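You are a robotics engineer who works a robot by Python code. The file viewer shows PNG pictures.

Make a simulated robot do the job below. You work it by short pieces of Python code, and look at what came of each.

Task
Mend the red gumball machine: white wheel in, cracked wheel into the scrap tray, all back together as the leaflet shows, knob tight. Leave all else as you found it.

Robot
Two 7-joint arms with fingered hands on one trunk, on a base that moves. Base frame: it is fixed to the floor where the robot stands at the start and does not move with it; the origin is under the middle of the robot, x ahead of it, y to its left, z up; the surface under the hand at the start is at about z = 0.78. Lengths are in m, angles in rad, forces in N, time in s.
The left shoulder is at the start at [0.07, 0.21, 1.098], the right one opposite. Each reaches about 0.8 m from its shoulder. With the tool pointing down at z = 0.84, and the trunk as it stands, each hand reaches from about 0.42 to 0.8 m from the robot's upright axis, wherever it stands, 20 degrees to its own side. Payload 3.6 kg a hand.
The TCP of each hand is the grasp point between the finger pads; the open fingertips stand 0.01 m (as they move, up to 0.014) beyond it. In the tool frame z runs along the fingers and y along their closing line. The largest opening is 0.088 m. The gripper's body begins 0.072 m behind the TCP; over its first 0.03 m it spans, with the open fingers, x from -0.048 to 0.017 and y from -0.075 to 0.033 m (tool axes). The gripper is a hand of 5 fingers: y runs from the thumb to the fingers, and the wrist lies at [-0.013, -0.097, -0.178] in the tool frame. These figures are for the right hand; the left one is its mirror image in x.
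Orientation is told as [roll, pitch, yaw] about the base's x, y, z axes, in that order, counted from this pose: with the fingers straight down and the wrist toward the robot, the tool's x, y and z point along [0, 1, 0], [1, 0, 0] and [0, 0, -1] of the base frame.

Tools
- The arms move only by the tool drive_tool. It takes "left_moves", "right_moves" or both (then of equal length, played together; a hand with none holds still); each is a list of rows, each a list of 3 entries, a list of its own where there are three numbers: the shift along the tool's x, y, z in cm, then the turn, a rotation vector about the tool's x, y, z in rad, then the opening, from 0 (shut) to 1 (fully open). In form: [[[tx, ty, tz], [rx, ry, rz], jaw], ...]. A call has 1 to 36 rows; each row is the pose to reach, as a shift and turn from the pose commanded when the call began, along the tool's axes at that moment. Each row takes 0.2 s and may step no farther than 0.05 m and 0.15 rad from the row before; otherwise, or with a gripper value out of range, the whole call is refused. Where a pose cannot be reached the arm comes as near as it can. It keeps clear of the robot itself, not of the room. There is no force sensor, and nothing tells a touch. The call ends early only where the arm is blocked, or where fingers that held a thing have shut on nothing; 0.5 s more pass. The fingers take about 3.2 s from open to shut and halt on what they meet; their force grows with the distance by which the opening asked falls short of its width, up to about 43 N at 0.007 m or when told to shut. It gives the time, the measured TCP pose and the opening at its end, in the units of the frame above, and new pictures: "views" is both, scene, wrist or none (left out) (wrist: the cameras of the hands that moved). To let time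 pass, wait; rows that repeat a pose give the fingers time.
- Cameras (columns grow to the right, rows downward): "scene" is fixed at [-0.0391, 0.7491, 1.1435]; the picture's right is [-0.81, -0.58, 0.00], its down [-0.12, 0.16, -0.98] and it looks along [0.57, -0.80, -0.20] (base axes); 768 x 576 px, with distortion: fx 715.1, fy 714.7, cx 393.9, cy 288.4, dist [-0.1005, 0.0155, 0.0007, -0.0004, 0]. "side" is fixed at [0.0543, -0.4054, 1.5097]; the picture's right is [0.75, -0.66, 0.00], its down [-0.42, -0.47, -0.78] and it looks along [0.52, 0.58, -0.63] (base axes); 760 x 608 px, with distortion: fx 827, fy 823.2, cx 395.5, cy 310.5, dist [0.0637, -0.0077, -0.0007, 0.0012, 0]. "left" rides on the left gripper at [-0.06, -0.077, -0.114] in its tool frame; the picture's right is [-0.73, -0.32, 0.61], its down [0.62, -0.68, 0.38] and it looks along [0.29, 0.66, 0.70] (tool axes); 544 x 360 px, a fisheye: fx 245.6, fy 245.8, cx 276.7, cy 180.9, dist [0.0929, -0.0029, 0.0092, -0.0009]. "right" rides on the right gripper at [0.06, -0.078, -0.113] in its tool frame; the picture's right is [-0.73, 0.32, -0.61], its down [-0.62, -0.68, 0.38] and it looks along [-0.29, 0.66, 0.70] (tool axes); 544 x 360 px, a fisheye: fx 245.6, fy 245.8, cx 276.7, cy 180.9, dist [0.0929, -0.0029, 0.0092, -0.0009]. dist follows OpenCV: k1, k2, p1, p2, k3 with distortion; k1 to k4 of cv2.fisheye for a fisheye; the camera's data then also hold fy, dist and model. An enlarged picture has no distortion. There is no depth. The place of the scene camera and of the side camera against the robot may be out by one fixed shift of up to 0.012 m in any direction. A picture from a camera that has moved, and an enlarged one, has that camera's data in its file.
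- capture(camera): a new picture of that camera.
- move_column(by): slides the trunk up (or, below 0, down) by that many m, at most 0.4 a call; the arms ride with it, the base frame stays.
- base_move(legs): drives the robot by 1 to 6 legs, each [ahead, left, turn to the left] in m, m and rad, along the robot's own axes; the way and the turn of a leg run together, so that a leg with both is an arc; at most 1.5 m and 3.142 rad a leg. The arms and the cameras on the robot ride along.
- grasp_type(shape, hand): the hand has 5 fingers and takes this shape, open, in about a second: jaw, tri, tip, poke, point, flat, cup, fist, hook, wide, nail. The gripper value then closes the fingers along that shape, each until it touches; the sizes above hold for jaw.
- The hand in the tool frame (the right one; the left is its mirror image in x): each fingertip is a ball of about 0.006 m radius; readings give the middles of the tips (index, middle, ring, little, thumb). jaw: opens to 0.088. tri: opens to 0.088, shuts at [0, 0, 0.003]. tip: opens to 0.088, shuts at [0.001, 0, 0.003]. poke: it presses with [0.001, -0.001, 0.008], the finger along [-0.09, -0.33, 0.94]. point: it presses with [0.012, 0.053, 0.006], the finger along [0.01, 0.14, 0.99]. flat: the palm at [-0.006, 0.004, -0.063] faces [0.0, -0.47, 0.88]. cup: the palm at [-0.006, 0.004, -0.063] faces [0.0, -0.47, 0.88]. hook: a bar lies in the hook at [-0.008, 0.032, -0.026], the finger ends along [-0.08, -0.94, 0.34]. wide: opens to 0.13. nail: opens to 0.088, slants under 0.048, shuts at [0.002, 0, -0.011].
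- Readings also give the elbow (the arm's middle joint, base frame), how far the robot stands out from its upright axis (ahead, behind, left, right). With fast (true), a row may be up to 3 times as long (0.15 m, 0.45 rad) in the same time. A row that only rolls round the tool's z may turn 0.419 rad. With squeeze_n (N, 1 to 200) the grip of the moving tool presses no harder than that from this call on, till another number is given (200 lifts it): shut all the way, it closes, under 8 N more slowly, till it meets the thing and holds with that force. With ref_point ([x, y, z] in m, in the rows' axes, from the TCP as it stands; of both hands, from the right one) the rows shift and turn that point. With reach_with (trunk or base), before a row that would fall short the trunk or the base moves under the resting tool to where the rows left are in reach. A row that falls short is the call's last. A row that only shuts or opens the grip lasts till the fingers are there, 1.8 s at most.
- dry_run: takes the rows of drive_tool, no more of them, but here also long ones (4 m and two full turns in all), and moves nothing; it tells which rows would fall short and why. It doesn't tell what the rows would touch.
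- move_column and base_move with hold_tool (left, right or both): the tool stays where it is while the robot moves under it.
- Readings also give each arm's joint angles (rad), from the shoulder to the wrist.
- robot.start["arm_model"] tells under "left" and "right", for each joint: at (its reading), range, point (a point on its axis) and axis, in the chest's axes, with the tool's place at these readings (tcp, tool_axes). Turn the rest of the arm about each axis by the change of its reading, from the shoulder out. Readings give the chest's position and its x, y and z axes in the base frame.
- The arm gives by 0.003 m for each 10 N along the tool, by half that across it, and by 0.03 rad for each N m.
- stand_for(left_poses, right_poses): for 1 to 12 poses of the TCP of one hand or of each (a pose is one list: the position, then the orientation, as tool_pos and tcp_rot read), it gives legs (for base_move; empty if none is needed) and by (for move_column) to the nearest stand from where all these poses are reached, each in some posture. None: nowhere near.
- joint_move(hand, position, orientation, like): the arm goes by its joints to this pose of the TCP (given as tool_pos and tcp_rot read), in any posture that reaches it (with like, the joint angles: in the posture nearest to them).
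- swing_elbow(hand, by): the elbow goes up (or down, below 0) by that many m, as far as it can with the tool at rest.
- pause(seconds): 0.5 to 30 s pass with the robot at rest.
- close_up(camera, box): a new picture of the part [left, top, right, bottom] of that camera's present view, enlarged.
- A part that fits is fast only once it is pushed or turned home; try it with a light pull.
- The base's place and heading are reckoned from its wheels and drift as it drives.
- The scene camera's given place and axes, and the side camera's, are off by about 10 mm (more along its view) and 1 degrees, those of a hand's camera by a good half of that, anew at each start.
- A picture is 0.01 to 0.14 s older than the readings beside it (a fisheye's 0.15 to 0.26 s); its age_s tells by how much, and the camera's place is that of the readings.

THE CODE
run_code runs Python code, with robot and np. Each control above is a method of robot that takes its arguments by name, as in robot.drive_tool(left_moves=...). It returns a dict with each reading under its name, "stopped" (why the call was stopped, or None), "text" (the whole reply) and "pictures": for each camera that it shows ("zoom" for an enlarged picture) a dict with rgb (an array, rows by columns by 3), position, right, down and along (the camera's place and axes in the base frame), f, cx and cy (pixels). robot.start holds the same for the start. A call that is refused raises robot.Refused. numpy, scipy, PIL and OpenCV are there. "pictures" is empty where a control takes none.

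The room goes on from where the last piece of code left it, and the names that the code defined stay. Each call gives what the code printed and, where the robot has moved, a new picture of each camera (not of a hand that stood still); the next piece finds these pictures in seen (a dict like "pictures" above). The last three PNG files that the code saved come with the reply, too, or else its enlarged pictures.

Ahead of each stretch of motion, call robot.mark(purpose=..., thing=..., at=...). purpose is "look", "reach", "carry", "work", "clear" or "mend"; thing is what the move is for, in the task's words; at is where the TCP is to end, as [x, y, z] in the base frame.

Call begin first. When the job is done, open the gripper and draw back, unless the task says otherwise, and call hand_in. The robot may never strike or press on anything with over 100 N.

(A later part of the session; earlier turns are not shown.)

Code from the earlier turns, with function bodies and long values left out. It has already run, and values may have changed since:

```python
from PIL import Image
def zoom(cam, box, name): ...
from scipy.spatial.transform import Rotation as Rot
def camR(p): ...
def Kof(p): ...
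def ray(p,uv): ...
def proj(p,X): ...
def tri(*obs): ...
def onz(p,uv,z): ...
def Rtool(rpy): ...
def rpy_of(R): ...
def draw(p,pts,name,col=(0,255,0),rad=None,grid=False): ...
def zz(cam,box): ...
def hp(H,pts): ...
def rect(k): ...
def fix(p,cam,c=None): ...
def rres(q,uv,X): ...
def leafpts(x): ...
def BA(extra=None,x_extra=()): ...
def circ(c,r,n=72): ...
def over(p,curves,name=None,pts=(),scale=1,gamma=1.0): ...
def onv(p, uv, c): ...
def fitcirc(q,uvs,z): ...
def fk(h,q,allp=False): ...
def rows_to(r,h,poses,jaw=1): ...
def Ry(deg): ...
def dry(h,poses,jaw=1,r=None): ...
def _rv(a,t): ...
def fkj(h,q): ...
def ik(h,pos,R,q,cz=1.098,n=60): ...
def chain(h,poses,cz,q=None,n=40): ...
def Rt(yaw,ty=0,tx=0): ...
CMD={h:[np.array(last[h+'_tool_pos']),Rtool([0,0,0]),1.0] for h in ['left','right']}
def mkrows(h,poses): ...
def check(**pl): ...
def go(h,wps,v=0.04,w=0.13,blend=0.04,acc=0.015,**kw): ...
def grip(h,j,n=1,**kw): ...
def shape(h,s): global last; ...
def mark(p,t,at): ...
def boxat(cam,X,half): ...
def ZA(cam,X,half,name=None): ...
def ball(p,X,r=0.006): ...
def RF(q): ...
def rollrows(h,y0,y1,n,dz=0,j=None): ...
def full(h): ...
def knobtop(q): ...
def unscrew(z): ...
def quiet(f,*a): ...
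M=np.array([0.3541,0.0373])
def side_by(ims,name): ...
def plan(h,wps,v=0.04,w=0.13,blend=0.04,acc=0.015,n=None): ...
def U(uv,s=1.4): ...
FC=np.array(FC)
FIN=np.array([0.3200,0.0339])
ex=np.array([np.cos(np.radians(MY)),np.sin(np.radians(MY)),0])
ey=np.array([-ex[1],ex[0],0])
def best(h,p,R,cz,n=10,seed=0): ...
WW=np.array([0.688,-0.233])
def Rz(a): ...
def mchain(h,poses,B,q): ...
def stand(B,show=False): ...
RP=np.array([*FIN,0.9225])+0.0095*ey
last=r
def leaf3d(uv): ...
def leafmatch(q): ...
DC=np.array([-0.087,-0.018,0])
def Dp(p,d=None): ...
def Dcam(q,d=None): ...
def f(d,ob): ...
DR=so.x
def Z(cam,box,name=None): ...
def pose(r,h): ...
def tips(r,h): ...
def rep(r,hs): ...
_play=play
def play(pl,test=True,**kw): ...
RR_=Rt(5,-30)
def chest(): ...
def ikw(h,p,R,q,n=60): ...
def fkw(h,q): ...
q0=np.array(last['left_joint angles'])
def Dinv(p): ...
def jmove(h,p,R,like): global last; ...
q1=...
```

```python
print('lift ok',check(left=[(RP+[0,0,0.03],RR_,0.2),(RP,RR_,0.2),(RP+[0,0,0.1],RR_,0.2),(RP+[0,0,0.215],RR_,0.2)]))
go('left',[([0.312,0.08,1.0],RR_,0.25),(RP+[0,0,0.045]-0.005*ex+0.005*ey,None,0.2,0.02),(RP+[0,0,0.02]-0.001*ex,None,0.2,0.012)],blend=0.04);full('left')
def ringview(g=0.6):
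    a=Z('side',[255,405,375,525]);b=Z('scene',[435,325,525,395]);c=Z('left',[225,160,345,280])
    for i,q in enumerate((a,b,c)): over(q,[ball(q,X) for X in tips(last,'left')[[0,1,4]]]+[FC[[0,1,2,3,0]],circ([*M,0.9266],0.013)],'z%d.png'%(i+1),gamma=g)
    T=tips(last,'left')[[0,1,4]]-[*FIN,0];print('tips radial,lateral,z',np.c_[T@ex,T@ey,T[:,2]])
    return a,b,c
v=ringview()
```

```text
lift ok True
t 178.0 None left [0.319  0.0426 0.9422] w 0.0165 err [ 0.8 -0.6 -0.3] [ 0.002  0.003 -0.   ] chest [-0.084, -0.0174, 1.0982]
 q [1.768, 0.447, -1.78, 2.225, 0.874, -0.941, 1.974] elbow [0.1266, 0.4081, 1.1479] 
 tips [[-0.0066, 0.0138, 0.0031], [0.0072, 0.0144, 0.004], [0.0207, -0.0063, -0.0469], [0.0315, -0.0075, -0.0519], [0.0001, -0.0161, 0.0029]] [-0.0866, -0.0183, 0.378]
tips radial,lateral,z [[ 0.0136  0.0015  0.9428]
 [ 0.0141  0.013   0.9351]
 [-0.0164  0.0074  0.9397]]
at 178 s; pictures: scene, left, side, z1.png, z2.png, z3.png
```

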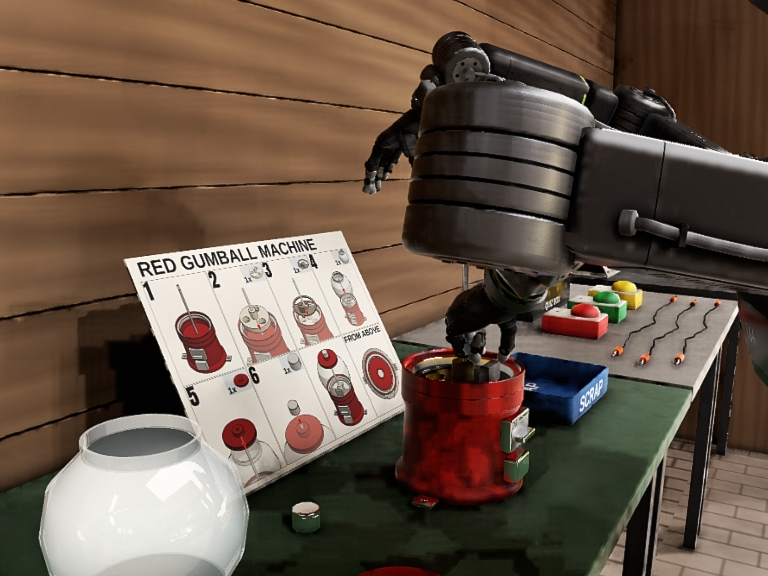

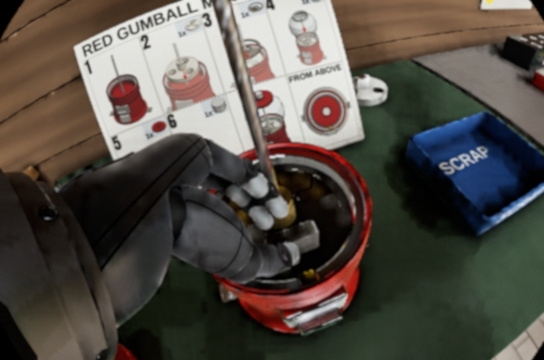

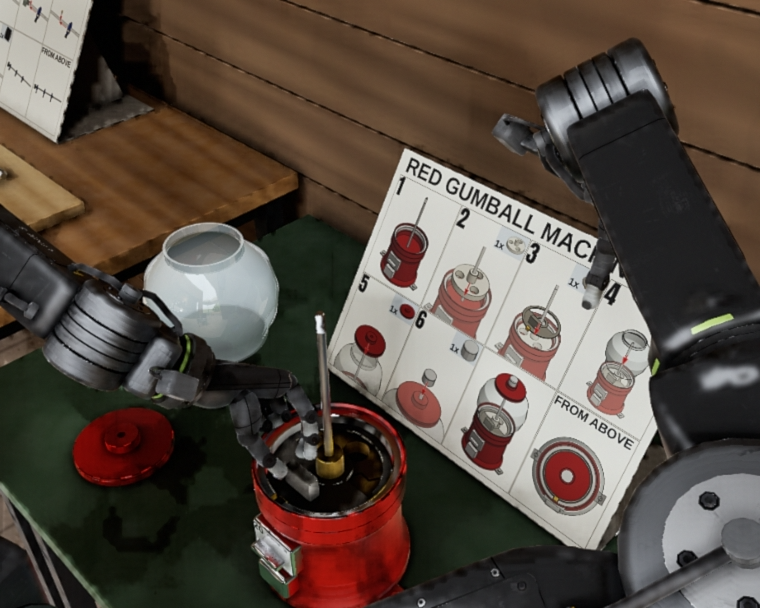

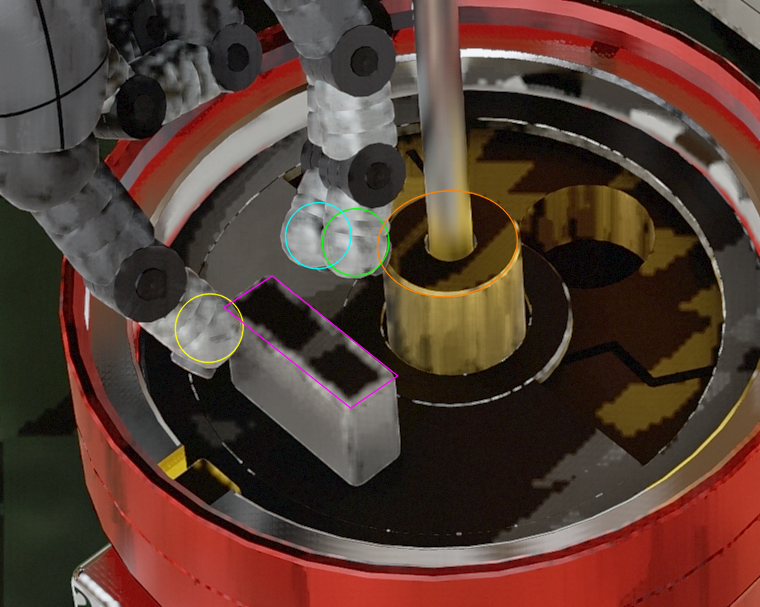

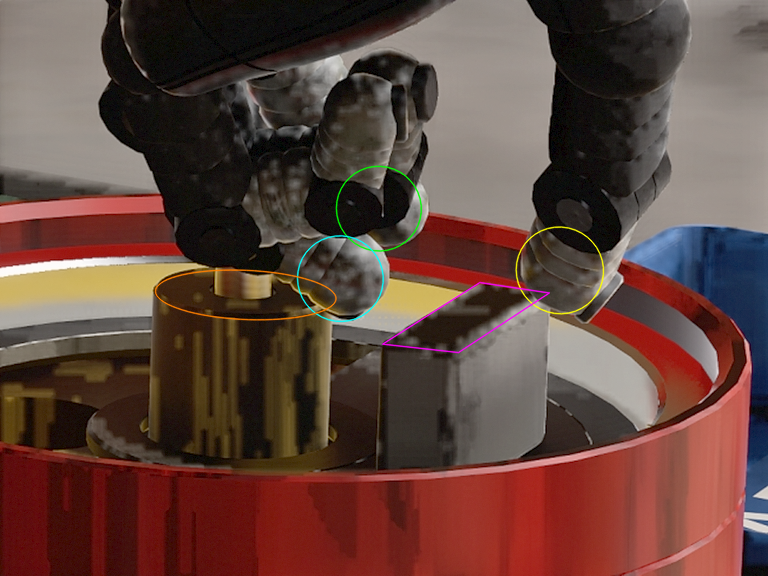

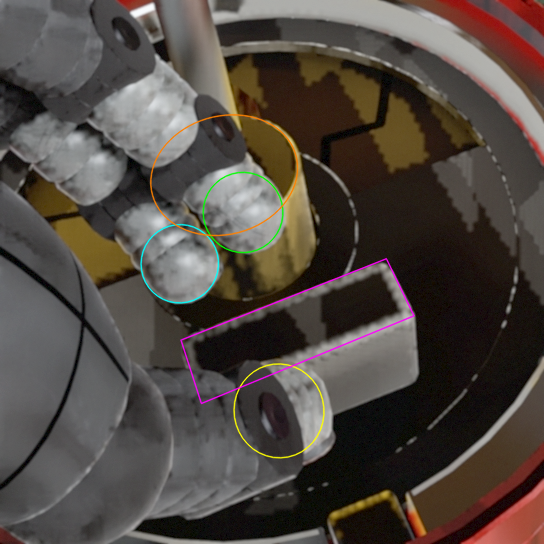

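```python
RP=np.array([*FIN,0.9232])+0.0098*ey-0.0016*ex
go('left',[(RP,None,0.2)],v=0.006)
grip('left',0.0,squeeze_n=13)
T=tips(last,'left')[[0,1,4]]-[*FIN,0];print('tips',np.c_[T@ex,T@ey,T[:,2]])
ringgrip=dict(last);RB=[200,120,390,310];r0=Z('left',RB);r0s=Z('side',[245,390,420,550])
over(r0,[],'z1.png',gamma=0.6);over(r0s,[],'z2.png',gamma=0.6)
```

```text
t 179.4 None left [0.3177 0.0428 0.9235] w 0.0165 err [ 0.1 -0.7  0.3] [ 0.002  0.003 -0.   ] chest [-0.0841, -0.0174, 1.0981]
t 180.8 None left [0.3182 0.0428 0.9236] w 0.0063 err [ 0.6 -0.7  0.4] [ 0.003  0.001 -0.   ] chest [-0.0838, -0.0173, 1.0981]
tips [[ 0.0093  0.0015  0.9238]
 [ 0.0086  0.0127  0.9184]
 [-0.0109  0.0078  0.9222]]
at 181 s; pictures: scene, left, side, z1.png, z2.png
```

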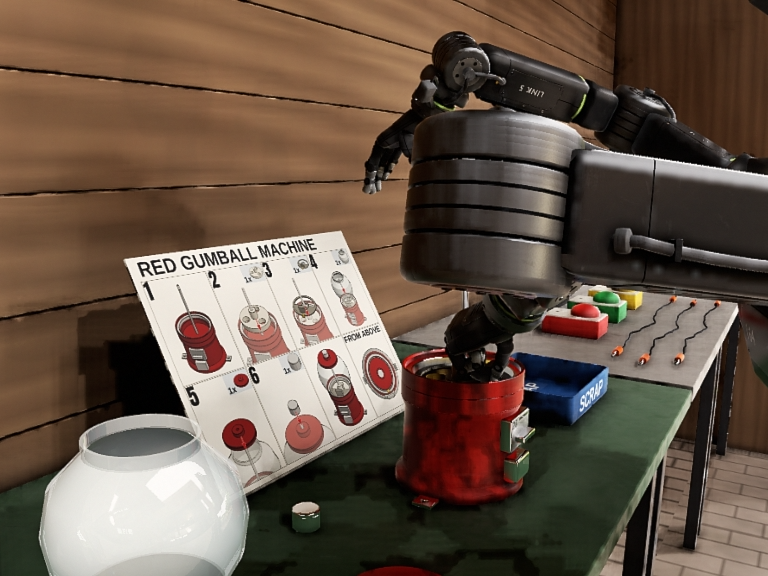

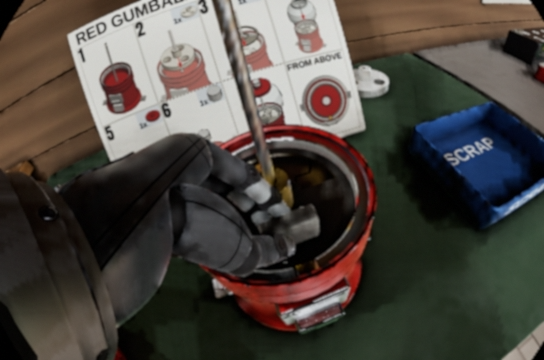

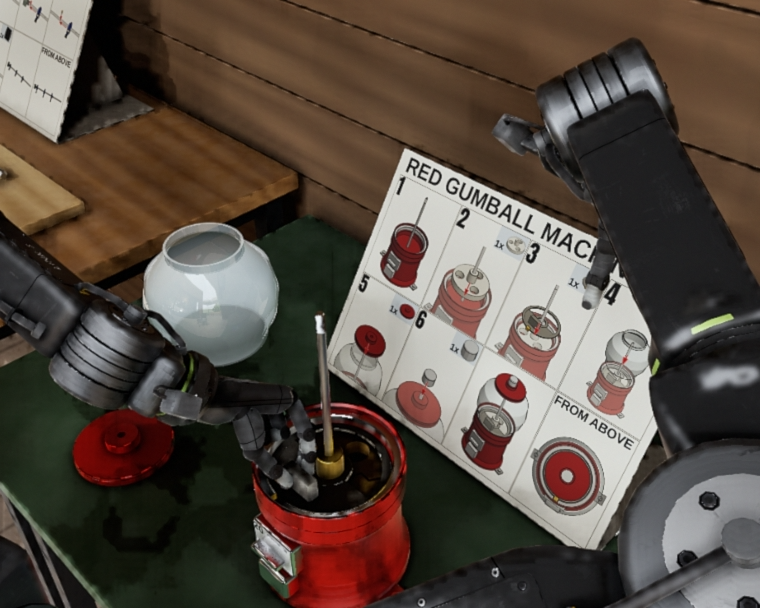

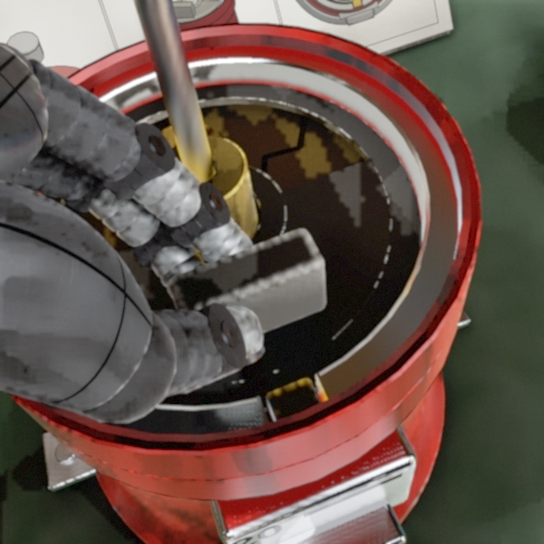

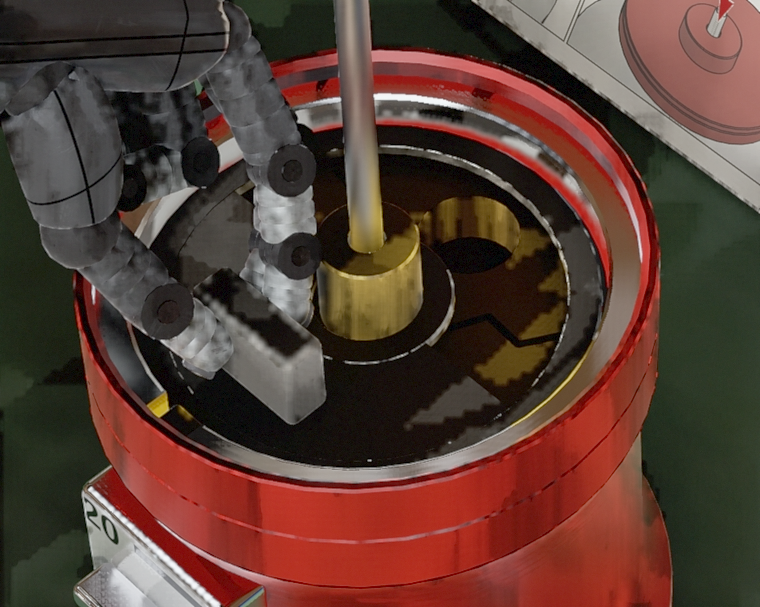

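```python
mark('carry','ring',RP+[0,0,0.22])
go('left',[(RP+[0,0,0.05],None,None)],v=0.008)
full('left')
r1=Z('left',RB);r1s=Z('side',[235,350,430,550]);r1c=Z('scene',[395,295,535,405])
side_by([over(r0,[],gamma=0.6),over(r1,[],gamma=0.6)],'z1.png');over(r1s,[],'z2.png',gamma=0.6);over(r1c,[],'z3.png',gamma=0.6)
```

```text
t 182.6 None left [0.3174 0.0415 0.9736] w 0.0056 err [-0.2 -2.   0.4] [ 0.002  0.003 -0.   ] chest [-0.0842, -0.0175, 1.0978]
 q [1.843, 0.454, -1.74, 2.222, 0.993, -0.942, 1.939] elbow [0.1168, 0.4105, 1.1718] 
 tips [[-0.0066, 0.0099, 0.0042], [0.0058, 0.0096, 0.0027], [0.0213, -0.0044, -0.0541], [0.0307, -0.0061, -0.0585], [-0.0004, -0.0099, 0.0018]] [-0.0866, -0.0183, 0.378]
at 183 s; pictures: scene, left, side, z1.png, z2.png, z3.png
```

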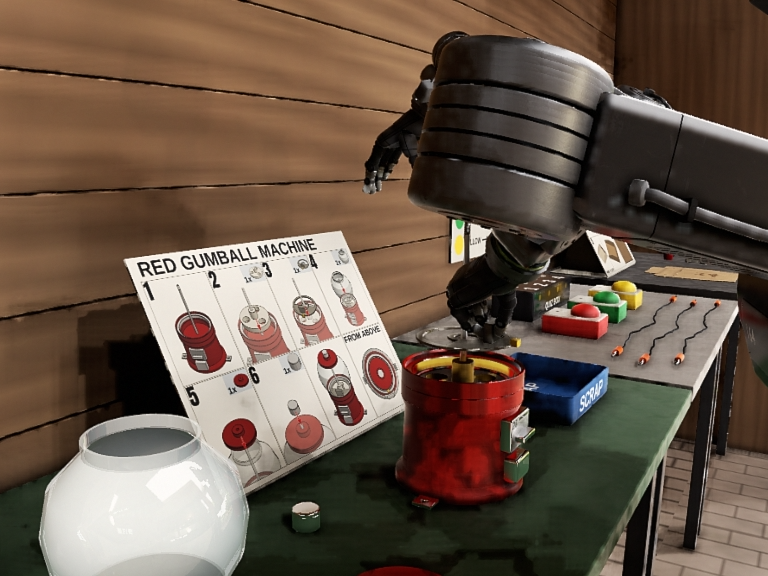

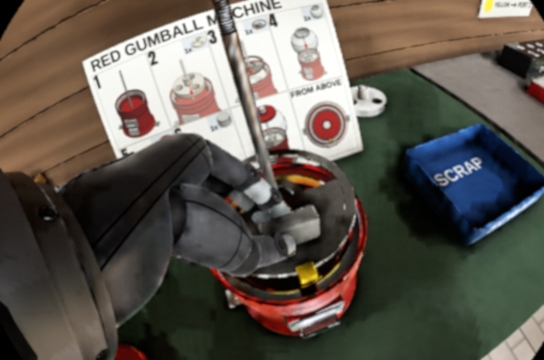

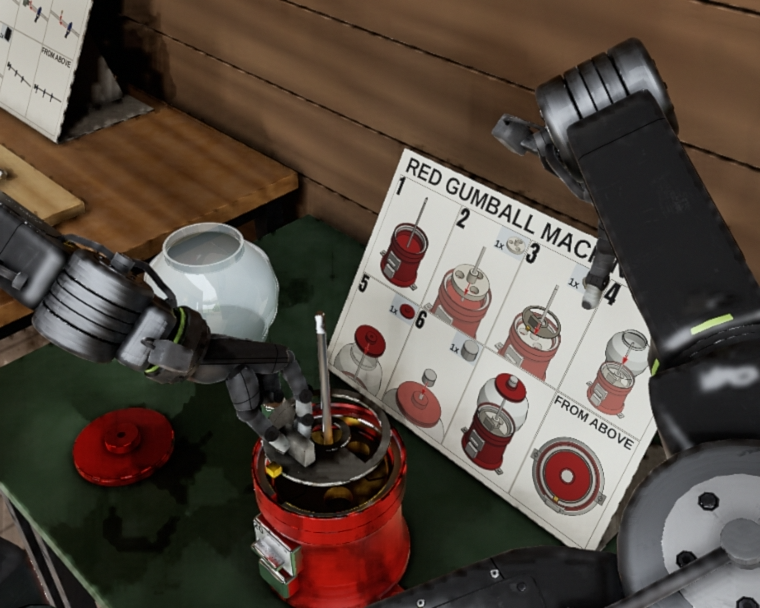

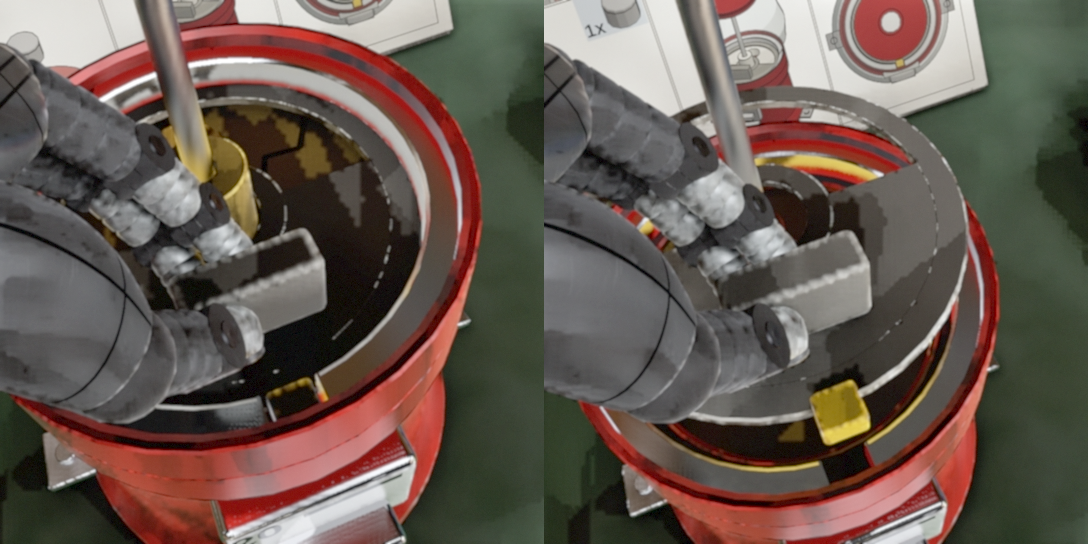

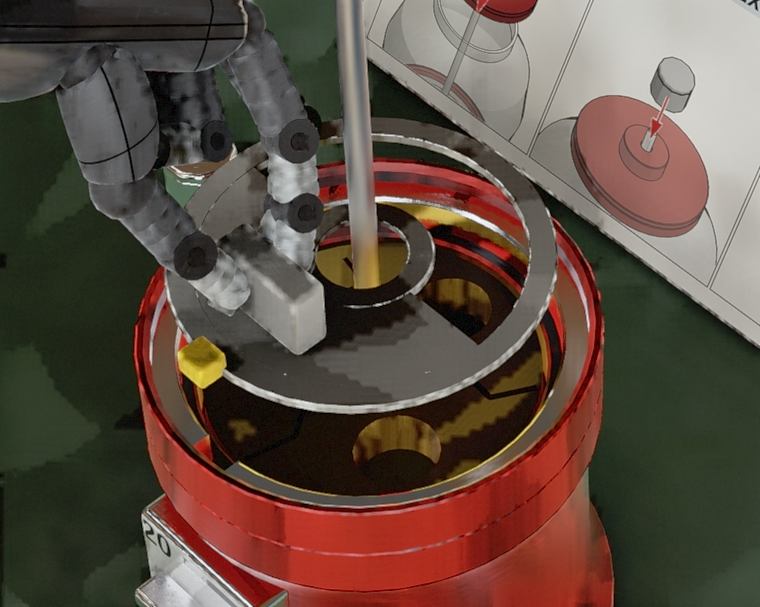

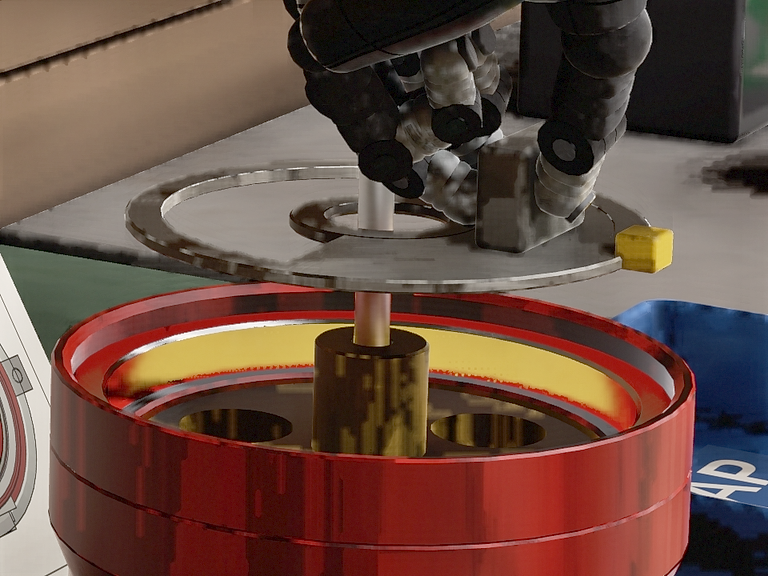

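```python
RW=Rt(52,30);xh=Ry(52)[:,0];yh=Ry(52)[:,1]
HUB=np.array([0.3544,0.0370])
WP=np.array([*HUB,0.919])-0.0015*xh
PARK=np.array([0.42,0.23,1.135])
print(check(right=[(WP-0.06*xh+[0,0,0.10],RW,0.5),(WP+[0,0,0.04],RW,0.5),(WP,RW,0.5),(WP+[0,0,0.225],RW,0.5),(np.array([0.39,-0.2,1.1]),Rt(20,30),0.5),(np.array([0.392,-0.29,0.815]),Rt(-5,30),0.5),(np.array([0.42,-0.29,0.9]),Rt(-5,30),0.5),(np.array([*WW,0.87]),Rt(-25,30),0.5),(np.array([*WW,0.81]),Rt(-25,30),0.5)]))
mark('carry','ring',PARK)
go('left',[(RP+[0,0,0.225],None,None,0.025),(PARK,None,None,0.03)],blend=0.02,acc=0.012)
full('left')
r2=Z('left',RB);side_by([over(r1,[],gamma=0.6),over(r2,[],gamma=0.6)],'z1.png')
w0=Z('side',[245,390,420,550]);over(w0,[],'z2.png',gamma=0.5,scale=1.3)
w0c=Z('scene',[395,335,535,405]);over(w0c,[],'z3.png',gamma=0.6)
```

```text
True
t 186.6 None left [0.4196 0.2303 1.1359] w 0.0063 err [-0.4  0.3  0.9] [ 0.001  0.001 -0.001] chest [-0.0841, -0.0169, 1.0985]
 q [1.915, 0.667, -1.47, 1.567, 1.778, -1.075, 0.859] elbow [0.0634, 0.4502, 1.1886] 
 tips [[-0.0066, 0.0099, 0.0042], [0.0064, 0.0092, 0.0029], [0.0216, -0.004, -0.0547], [0.0314, -0.0051, -0.0588], [-0.0009, -0.0094, 0.0021]] [-0.0866, -0.0183, 0.378]
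at 187 s; pictures: scene, left, side, z1.png, z2.png, z3.png
```

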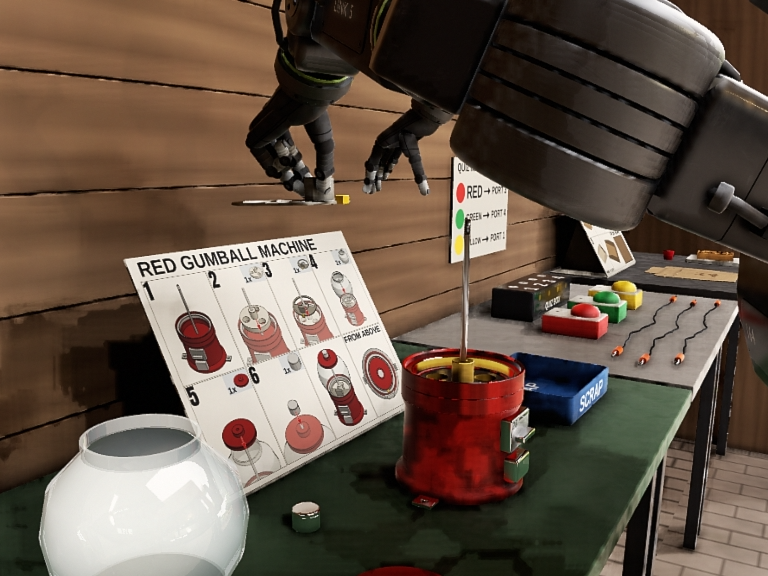

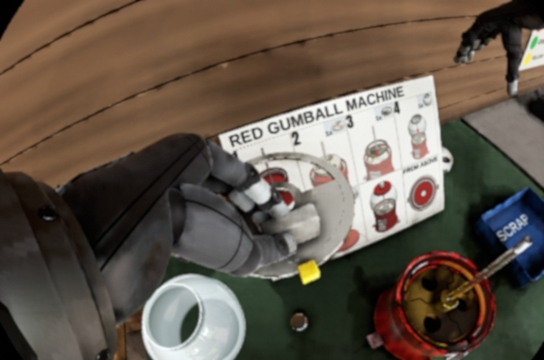

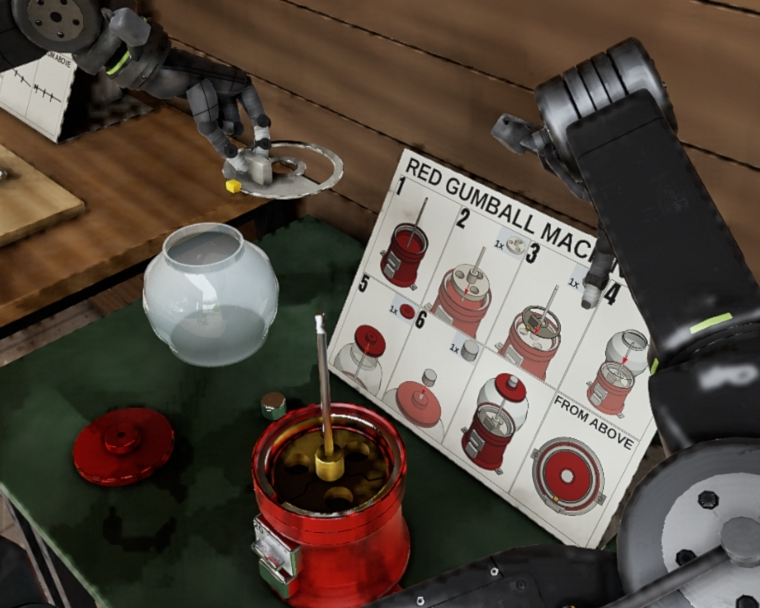

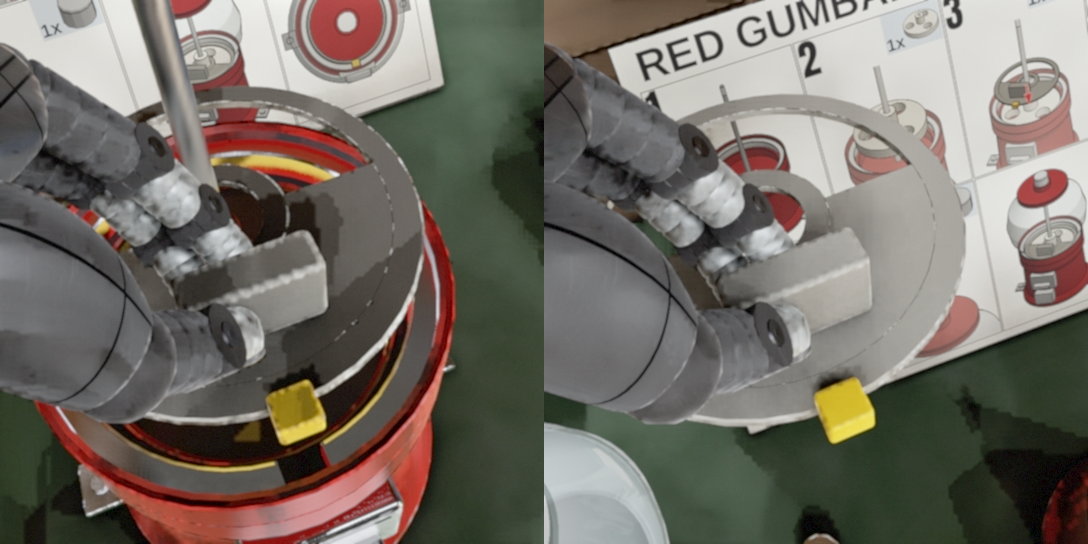

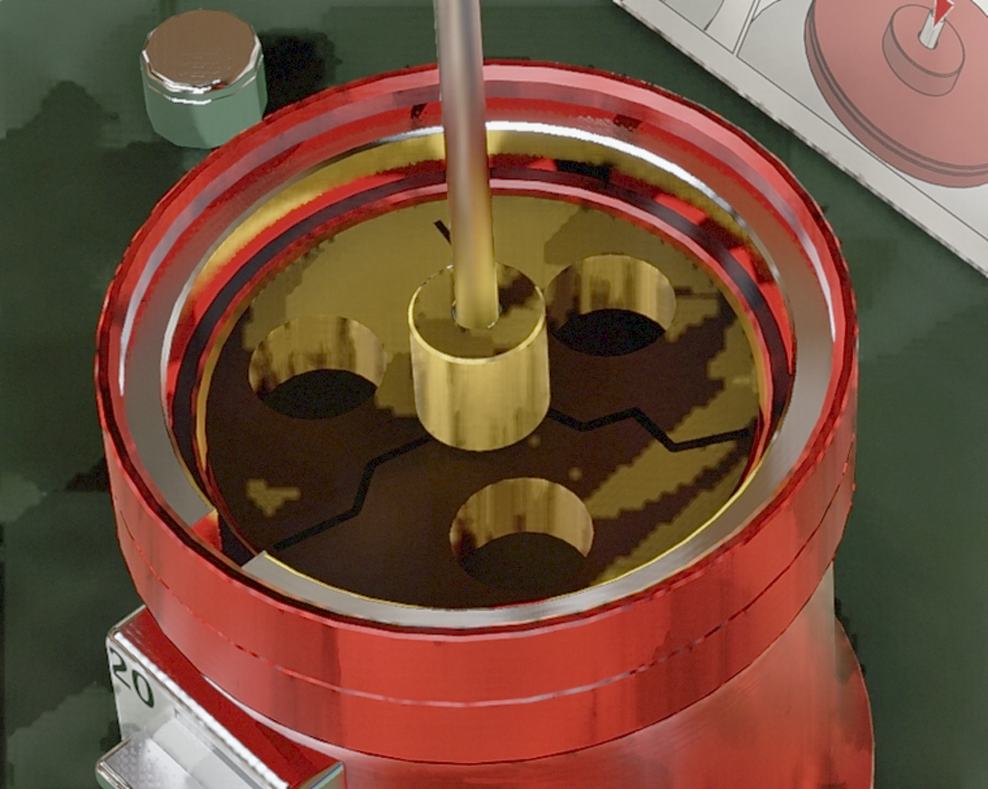

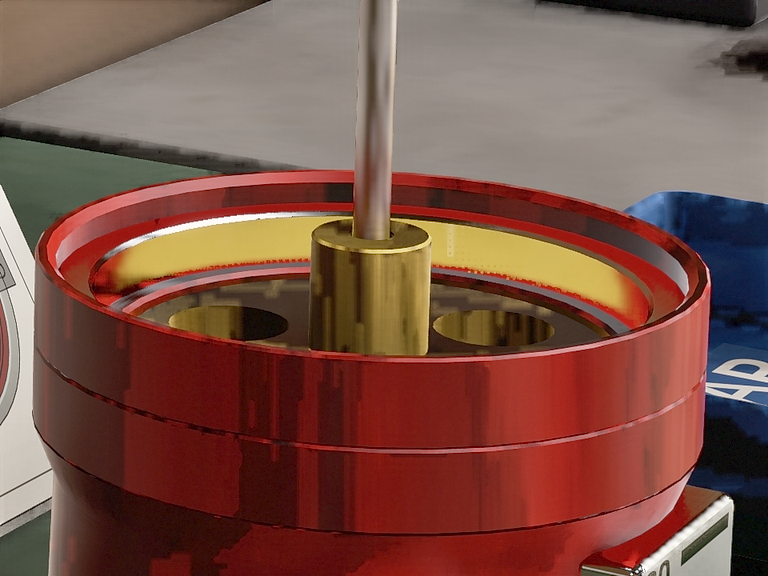

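```python
print('disc top',[(z,fitcirc(w0,[U(p,1.3) for p in [(417,420),(440,440),(480,450),(520,441),(548,415)]],z)[0]) for z in (0.899,0.901,0.903)])
print('hole',tri((w0,U((522,527),1.3)),(w0c,(494,328))))
mark('reach','cracked wheel',WP)
shape('right','tri')
go('right',[(WP-0.07*xh+[0,0,0.09],RW,0.5),(WP+[0,0,0.055],None,0.48,0.025),(WP+[0,0,0.025],None,0.48,0.015)],blend=0.04);full('right')
r3=Z('left',RB);side_by([over(r2,[],gamma=0.6),over(r3,[],gamma=0.6)],'z3.png')
def hubview(g=0.6):
    a=Z('side',[270,395,400,515]);b=Z('scene',[420,315,510,395]);c=Z('right',[200,160,330,290])
    I=[over(q,[ball(q,X) for X in tips(last,'right')[[0,1,4]]]+[circ([*HUB,0.9266],0.013)],gamma=g) for q in (a,b,c)]
    side_by([I[0],I[2]],'z1.png');Image.fromarray(I[1]).save('z2.png')
    T=tips(last,'right')[[0,1,4]]-[*HUB,0];print('tips x,y,z',np.c_[T@xh,T@yh,T[:,2]])
    return a,b,c
v=hubview()
```

```text
disc top [(0.899, array([0.3566, 0.0393, 0.0141])), (0.901, array([0.3556, 0.0379, 0.014 ])), (0.903, array([0.3546, 0.0365, 0.014 ]))]
hole (array([0.3402, 0.0067, 0.9016]), [0.0005, 0.0005])
t 187.5 None right [ 0.561  -0.1119  1.1182] w 0.0864 err [ 1.7  1.3 -0.4] [-0.     0.003  0.004] chest [-0.0837, -0.0168, 1.0985]
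t 191.7 None right [0.3555 0.0386 0.9448] w 0.0424 err [-0.1  2.5  0.8] [0.003 0.002 0.002] chest [-0.0839, -0.0168, 1.0986]
 q [1.958, 1.112, -2.039, 2.176, -1.358, 0.578, -2.566] elbow [0.2933, -0.3762, 1.1463] 
 tips [[0.0069, 0.0269, 0.0042], [-0.007, 0.0271, 0.0029], [-0.0207, -0.0059, -0.0461], [-0.0308, -0.0071, -0.0522], [0.0003, -0.0275, 0.0029]] [-0.0866, -0.0183, 0.378]
tips x,y,z [[ 0.0082  0.0288  0.9447]
 [-0.0044  0.029   0.9388]
 [ 0.0018 -0.0256  0.9424]]
at 192 s; pictures: scene, right, side, z3.png, z1.png, z2.png
```

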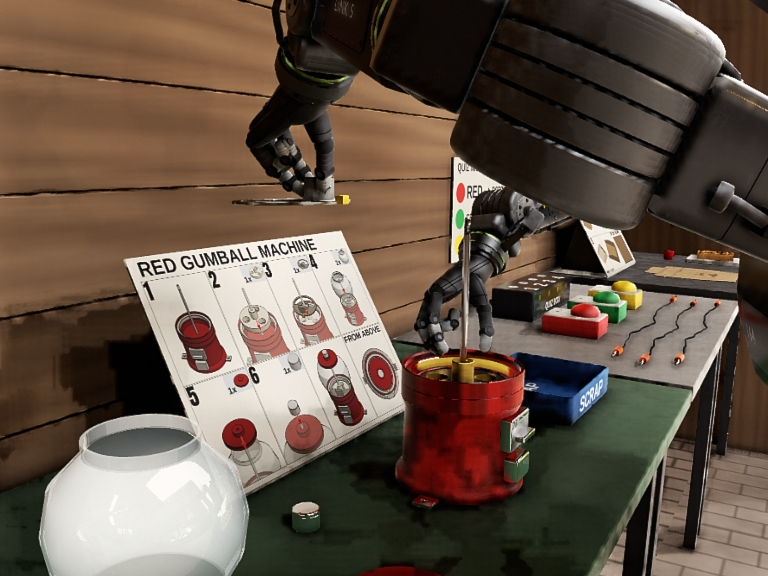

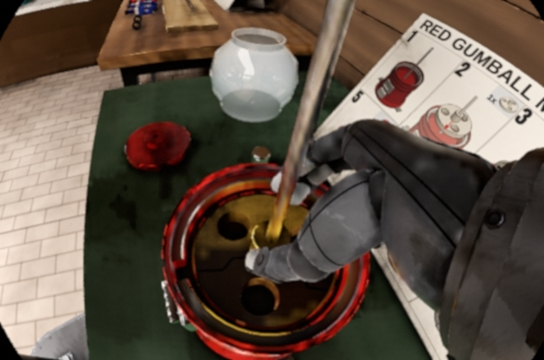

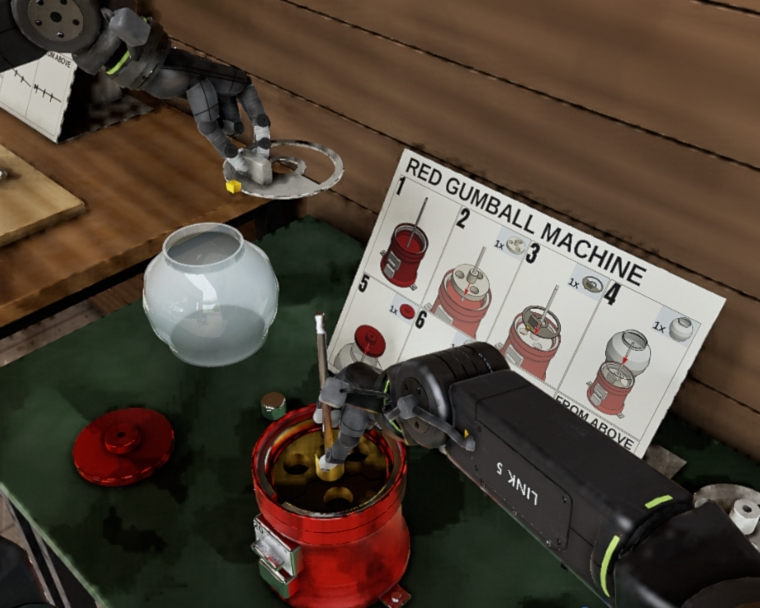

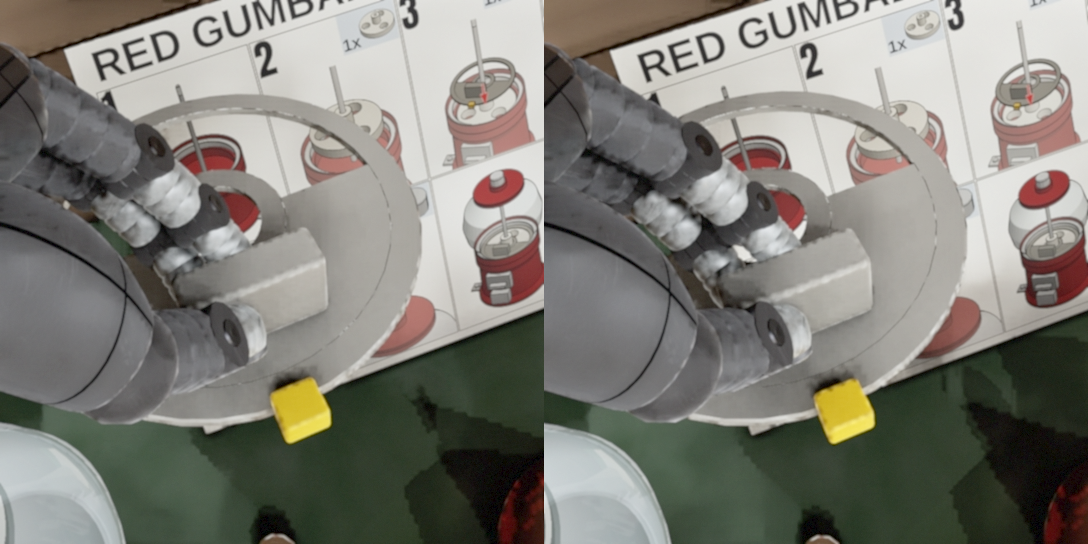

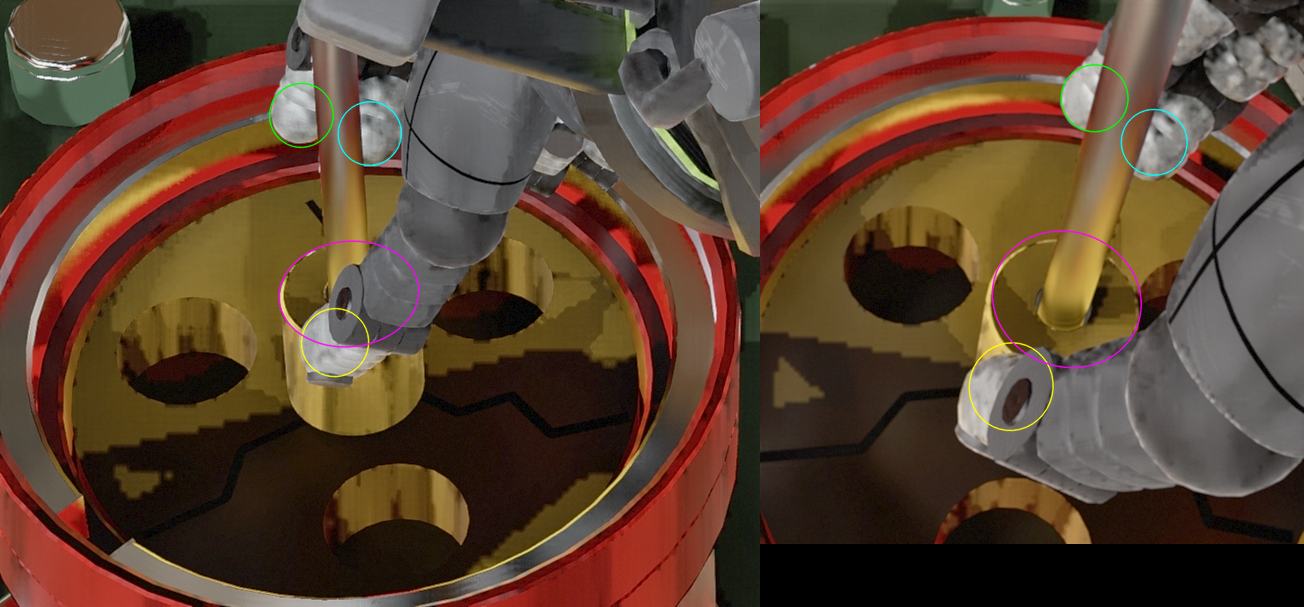

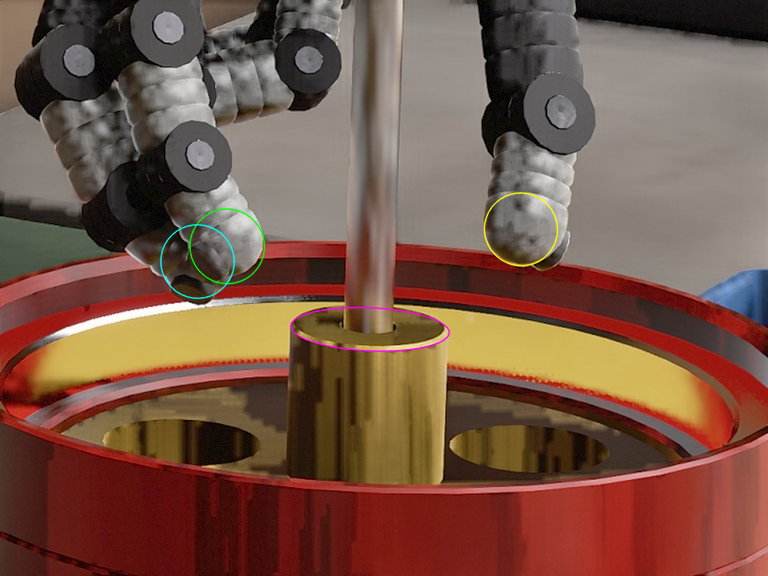

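```python
full('left');print(last['left_grip_width'])
a=Z('side',[210,120,300,205]);b=Z('left',[235,175,330,270]);c=Z('scene',[265,150,360,220])
over(a,[],'z1.png',gamma=0.7);over(b,[],'z2.png',gamma=0.7);over(c,[],'z3.png',gamma=0.6)
```

```text
q [1.915, 0.667, -1.47, 1.567, 1.777, -1.075, 0.86] elbow [0.0636, 0.448, 1.1888] 
 tips [[-0.0086, 0.0094, 0.0036], [0.0068, 0.0091, 0.0031], [0.0216, -0.004, -0.0547], [0.0314, -0.0051, -0.0588], [-0.0009, -0.0094, 0.0021]] [-0.0866, -0.0183, 0.378]
0.0057
at 192 s; pictures: z1.png, z2.png, z3.png
```

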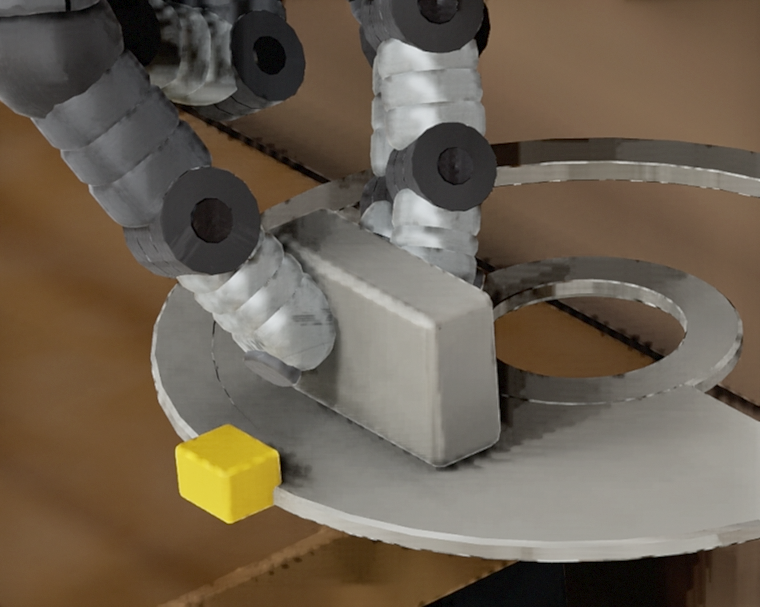

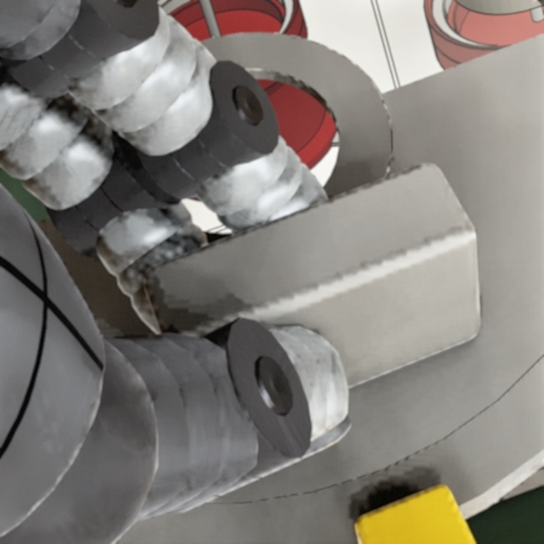

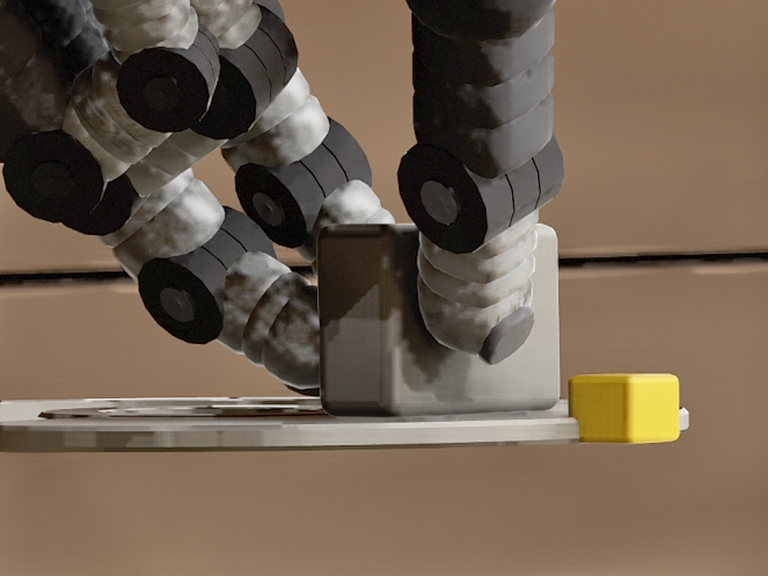

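```python
rw=[b]
def ringwatch(name='z3.png'):
    rw.append(Z('left',[235,175,330,270]));side_by([over(q,[],gamma=0.7) for q in rw[-2:]],name);print('left tips',last['left_fingertips'][:2],last['left_fingertips'][4],last['left_grip_width'])
CMD['right'][0]=CMD['right'][0]+[0.0004,0.0018,0.0004]
go('right',[(WP,None,0.42)],v=0.008)
grip('right',0.0,squeeze_n=9);full('right')
v=hubview();wgrip=dict(last);WB=[170,140,360,330];wr0=Z('right',WB)
ringwatch()
```

```text
t 192.8 None right [0.3554 0.0358 0.92  ] w 0.0362 err [-0.2 -0.3  1. ] [0.003 0.002 0.002] chest [-0.0838, -0.0168, 1.0986]
t 194.4 None right [0.3554 0.0361 0.9202] w 0.0203 err [-0.2 -0.   1.2] [0.003 0.002 0.002] chest [-0.0837, -0.0166, 1.0986]
 q [1.902, 1.114, -2.063, 2.175, -1.417, 0.527, -2.569] elbow [0.2947, -0.3757, 1.1392] 
 tips [[0.0068, 0.0153, 0.0026], [-0.0081, 0.0149, 0.0026], [-0.0203, -0.0068, -0.0515], [-0.0297, -0.0066, -0.0548], [-0.0004, -0.017, 0.0014]] [-0.0866, -0.0183, 0.378]
tips x,y,z [[ 0.0059  0.0151  0.9214]
 [-0.007   0.0148  0.9139]
 [-0.001  -0.0172  0.9188]]
left tips [[-0.0091, 0.0091, 0.0033], [0.0078, 0.0098, 0.0036]] [-0.0003, -0.0105, 0.0024] 0.006
at 194 s; pictures: scene, right, side, z1.png, z2.png, z3.png
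```

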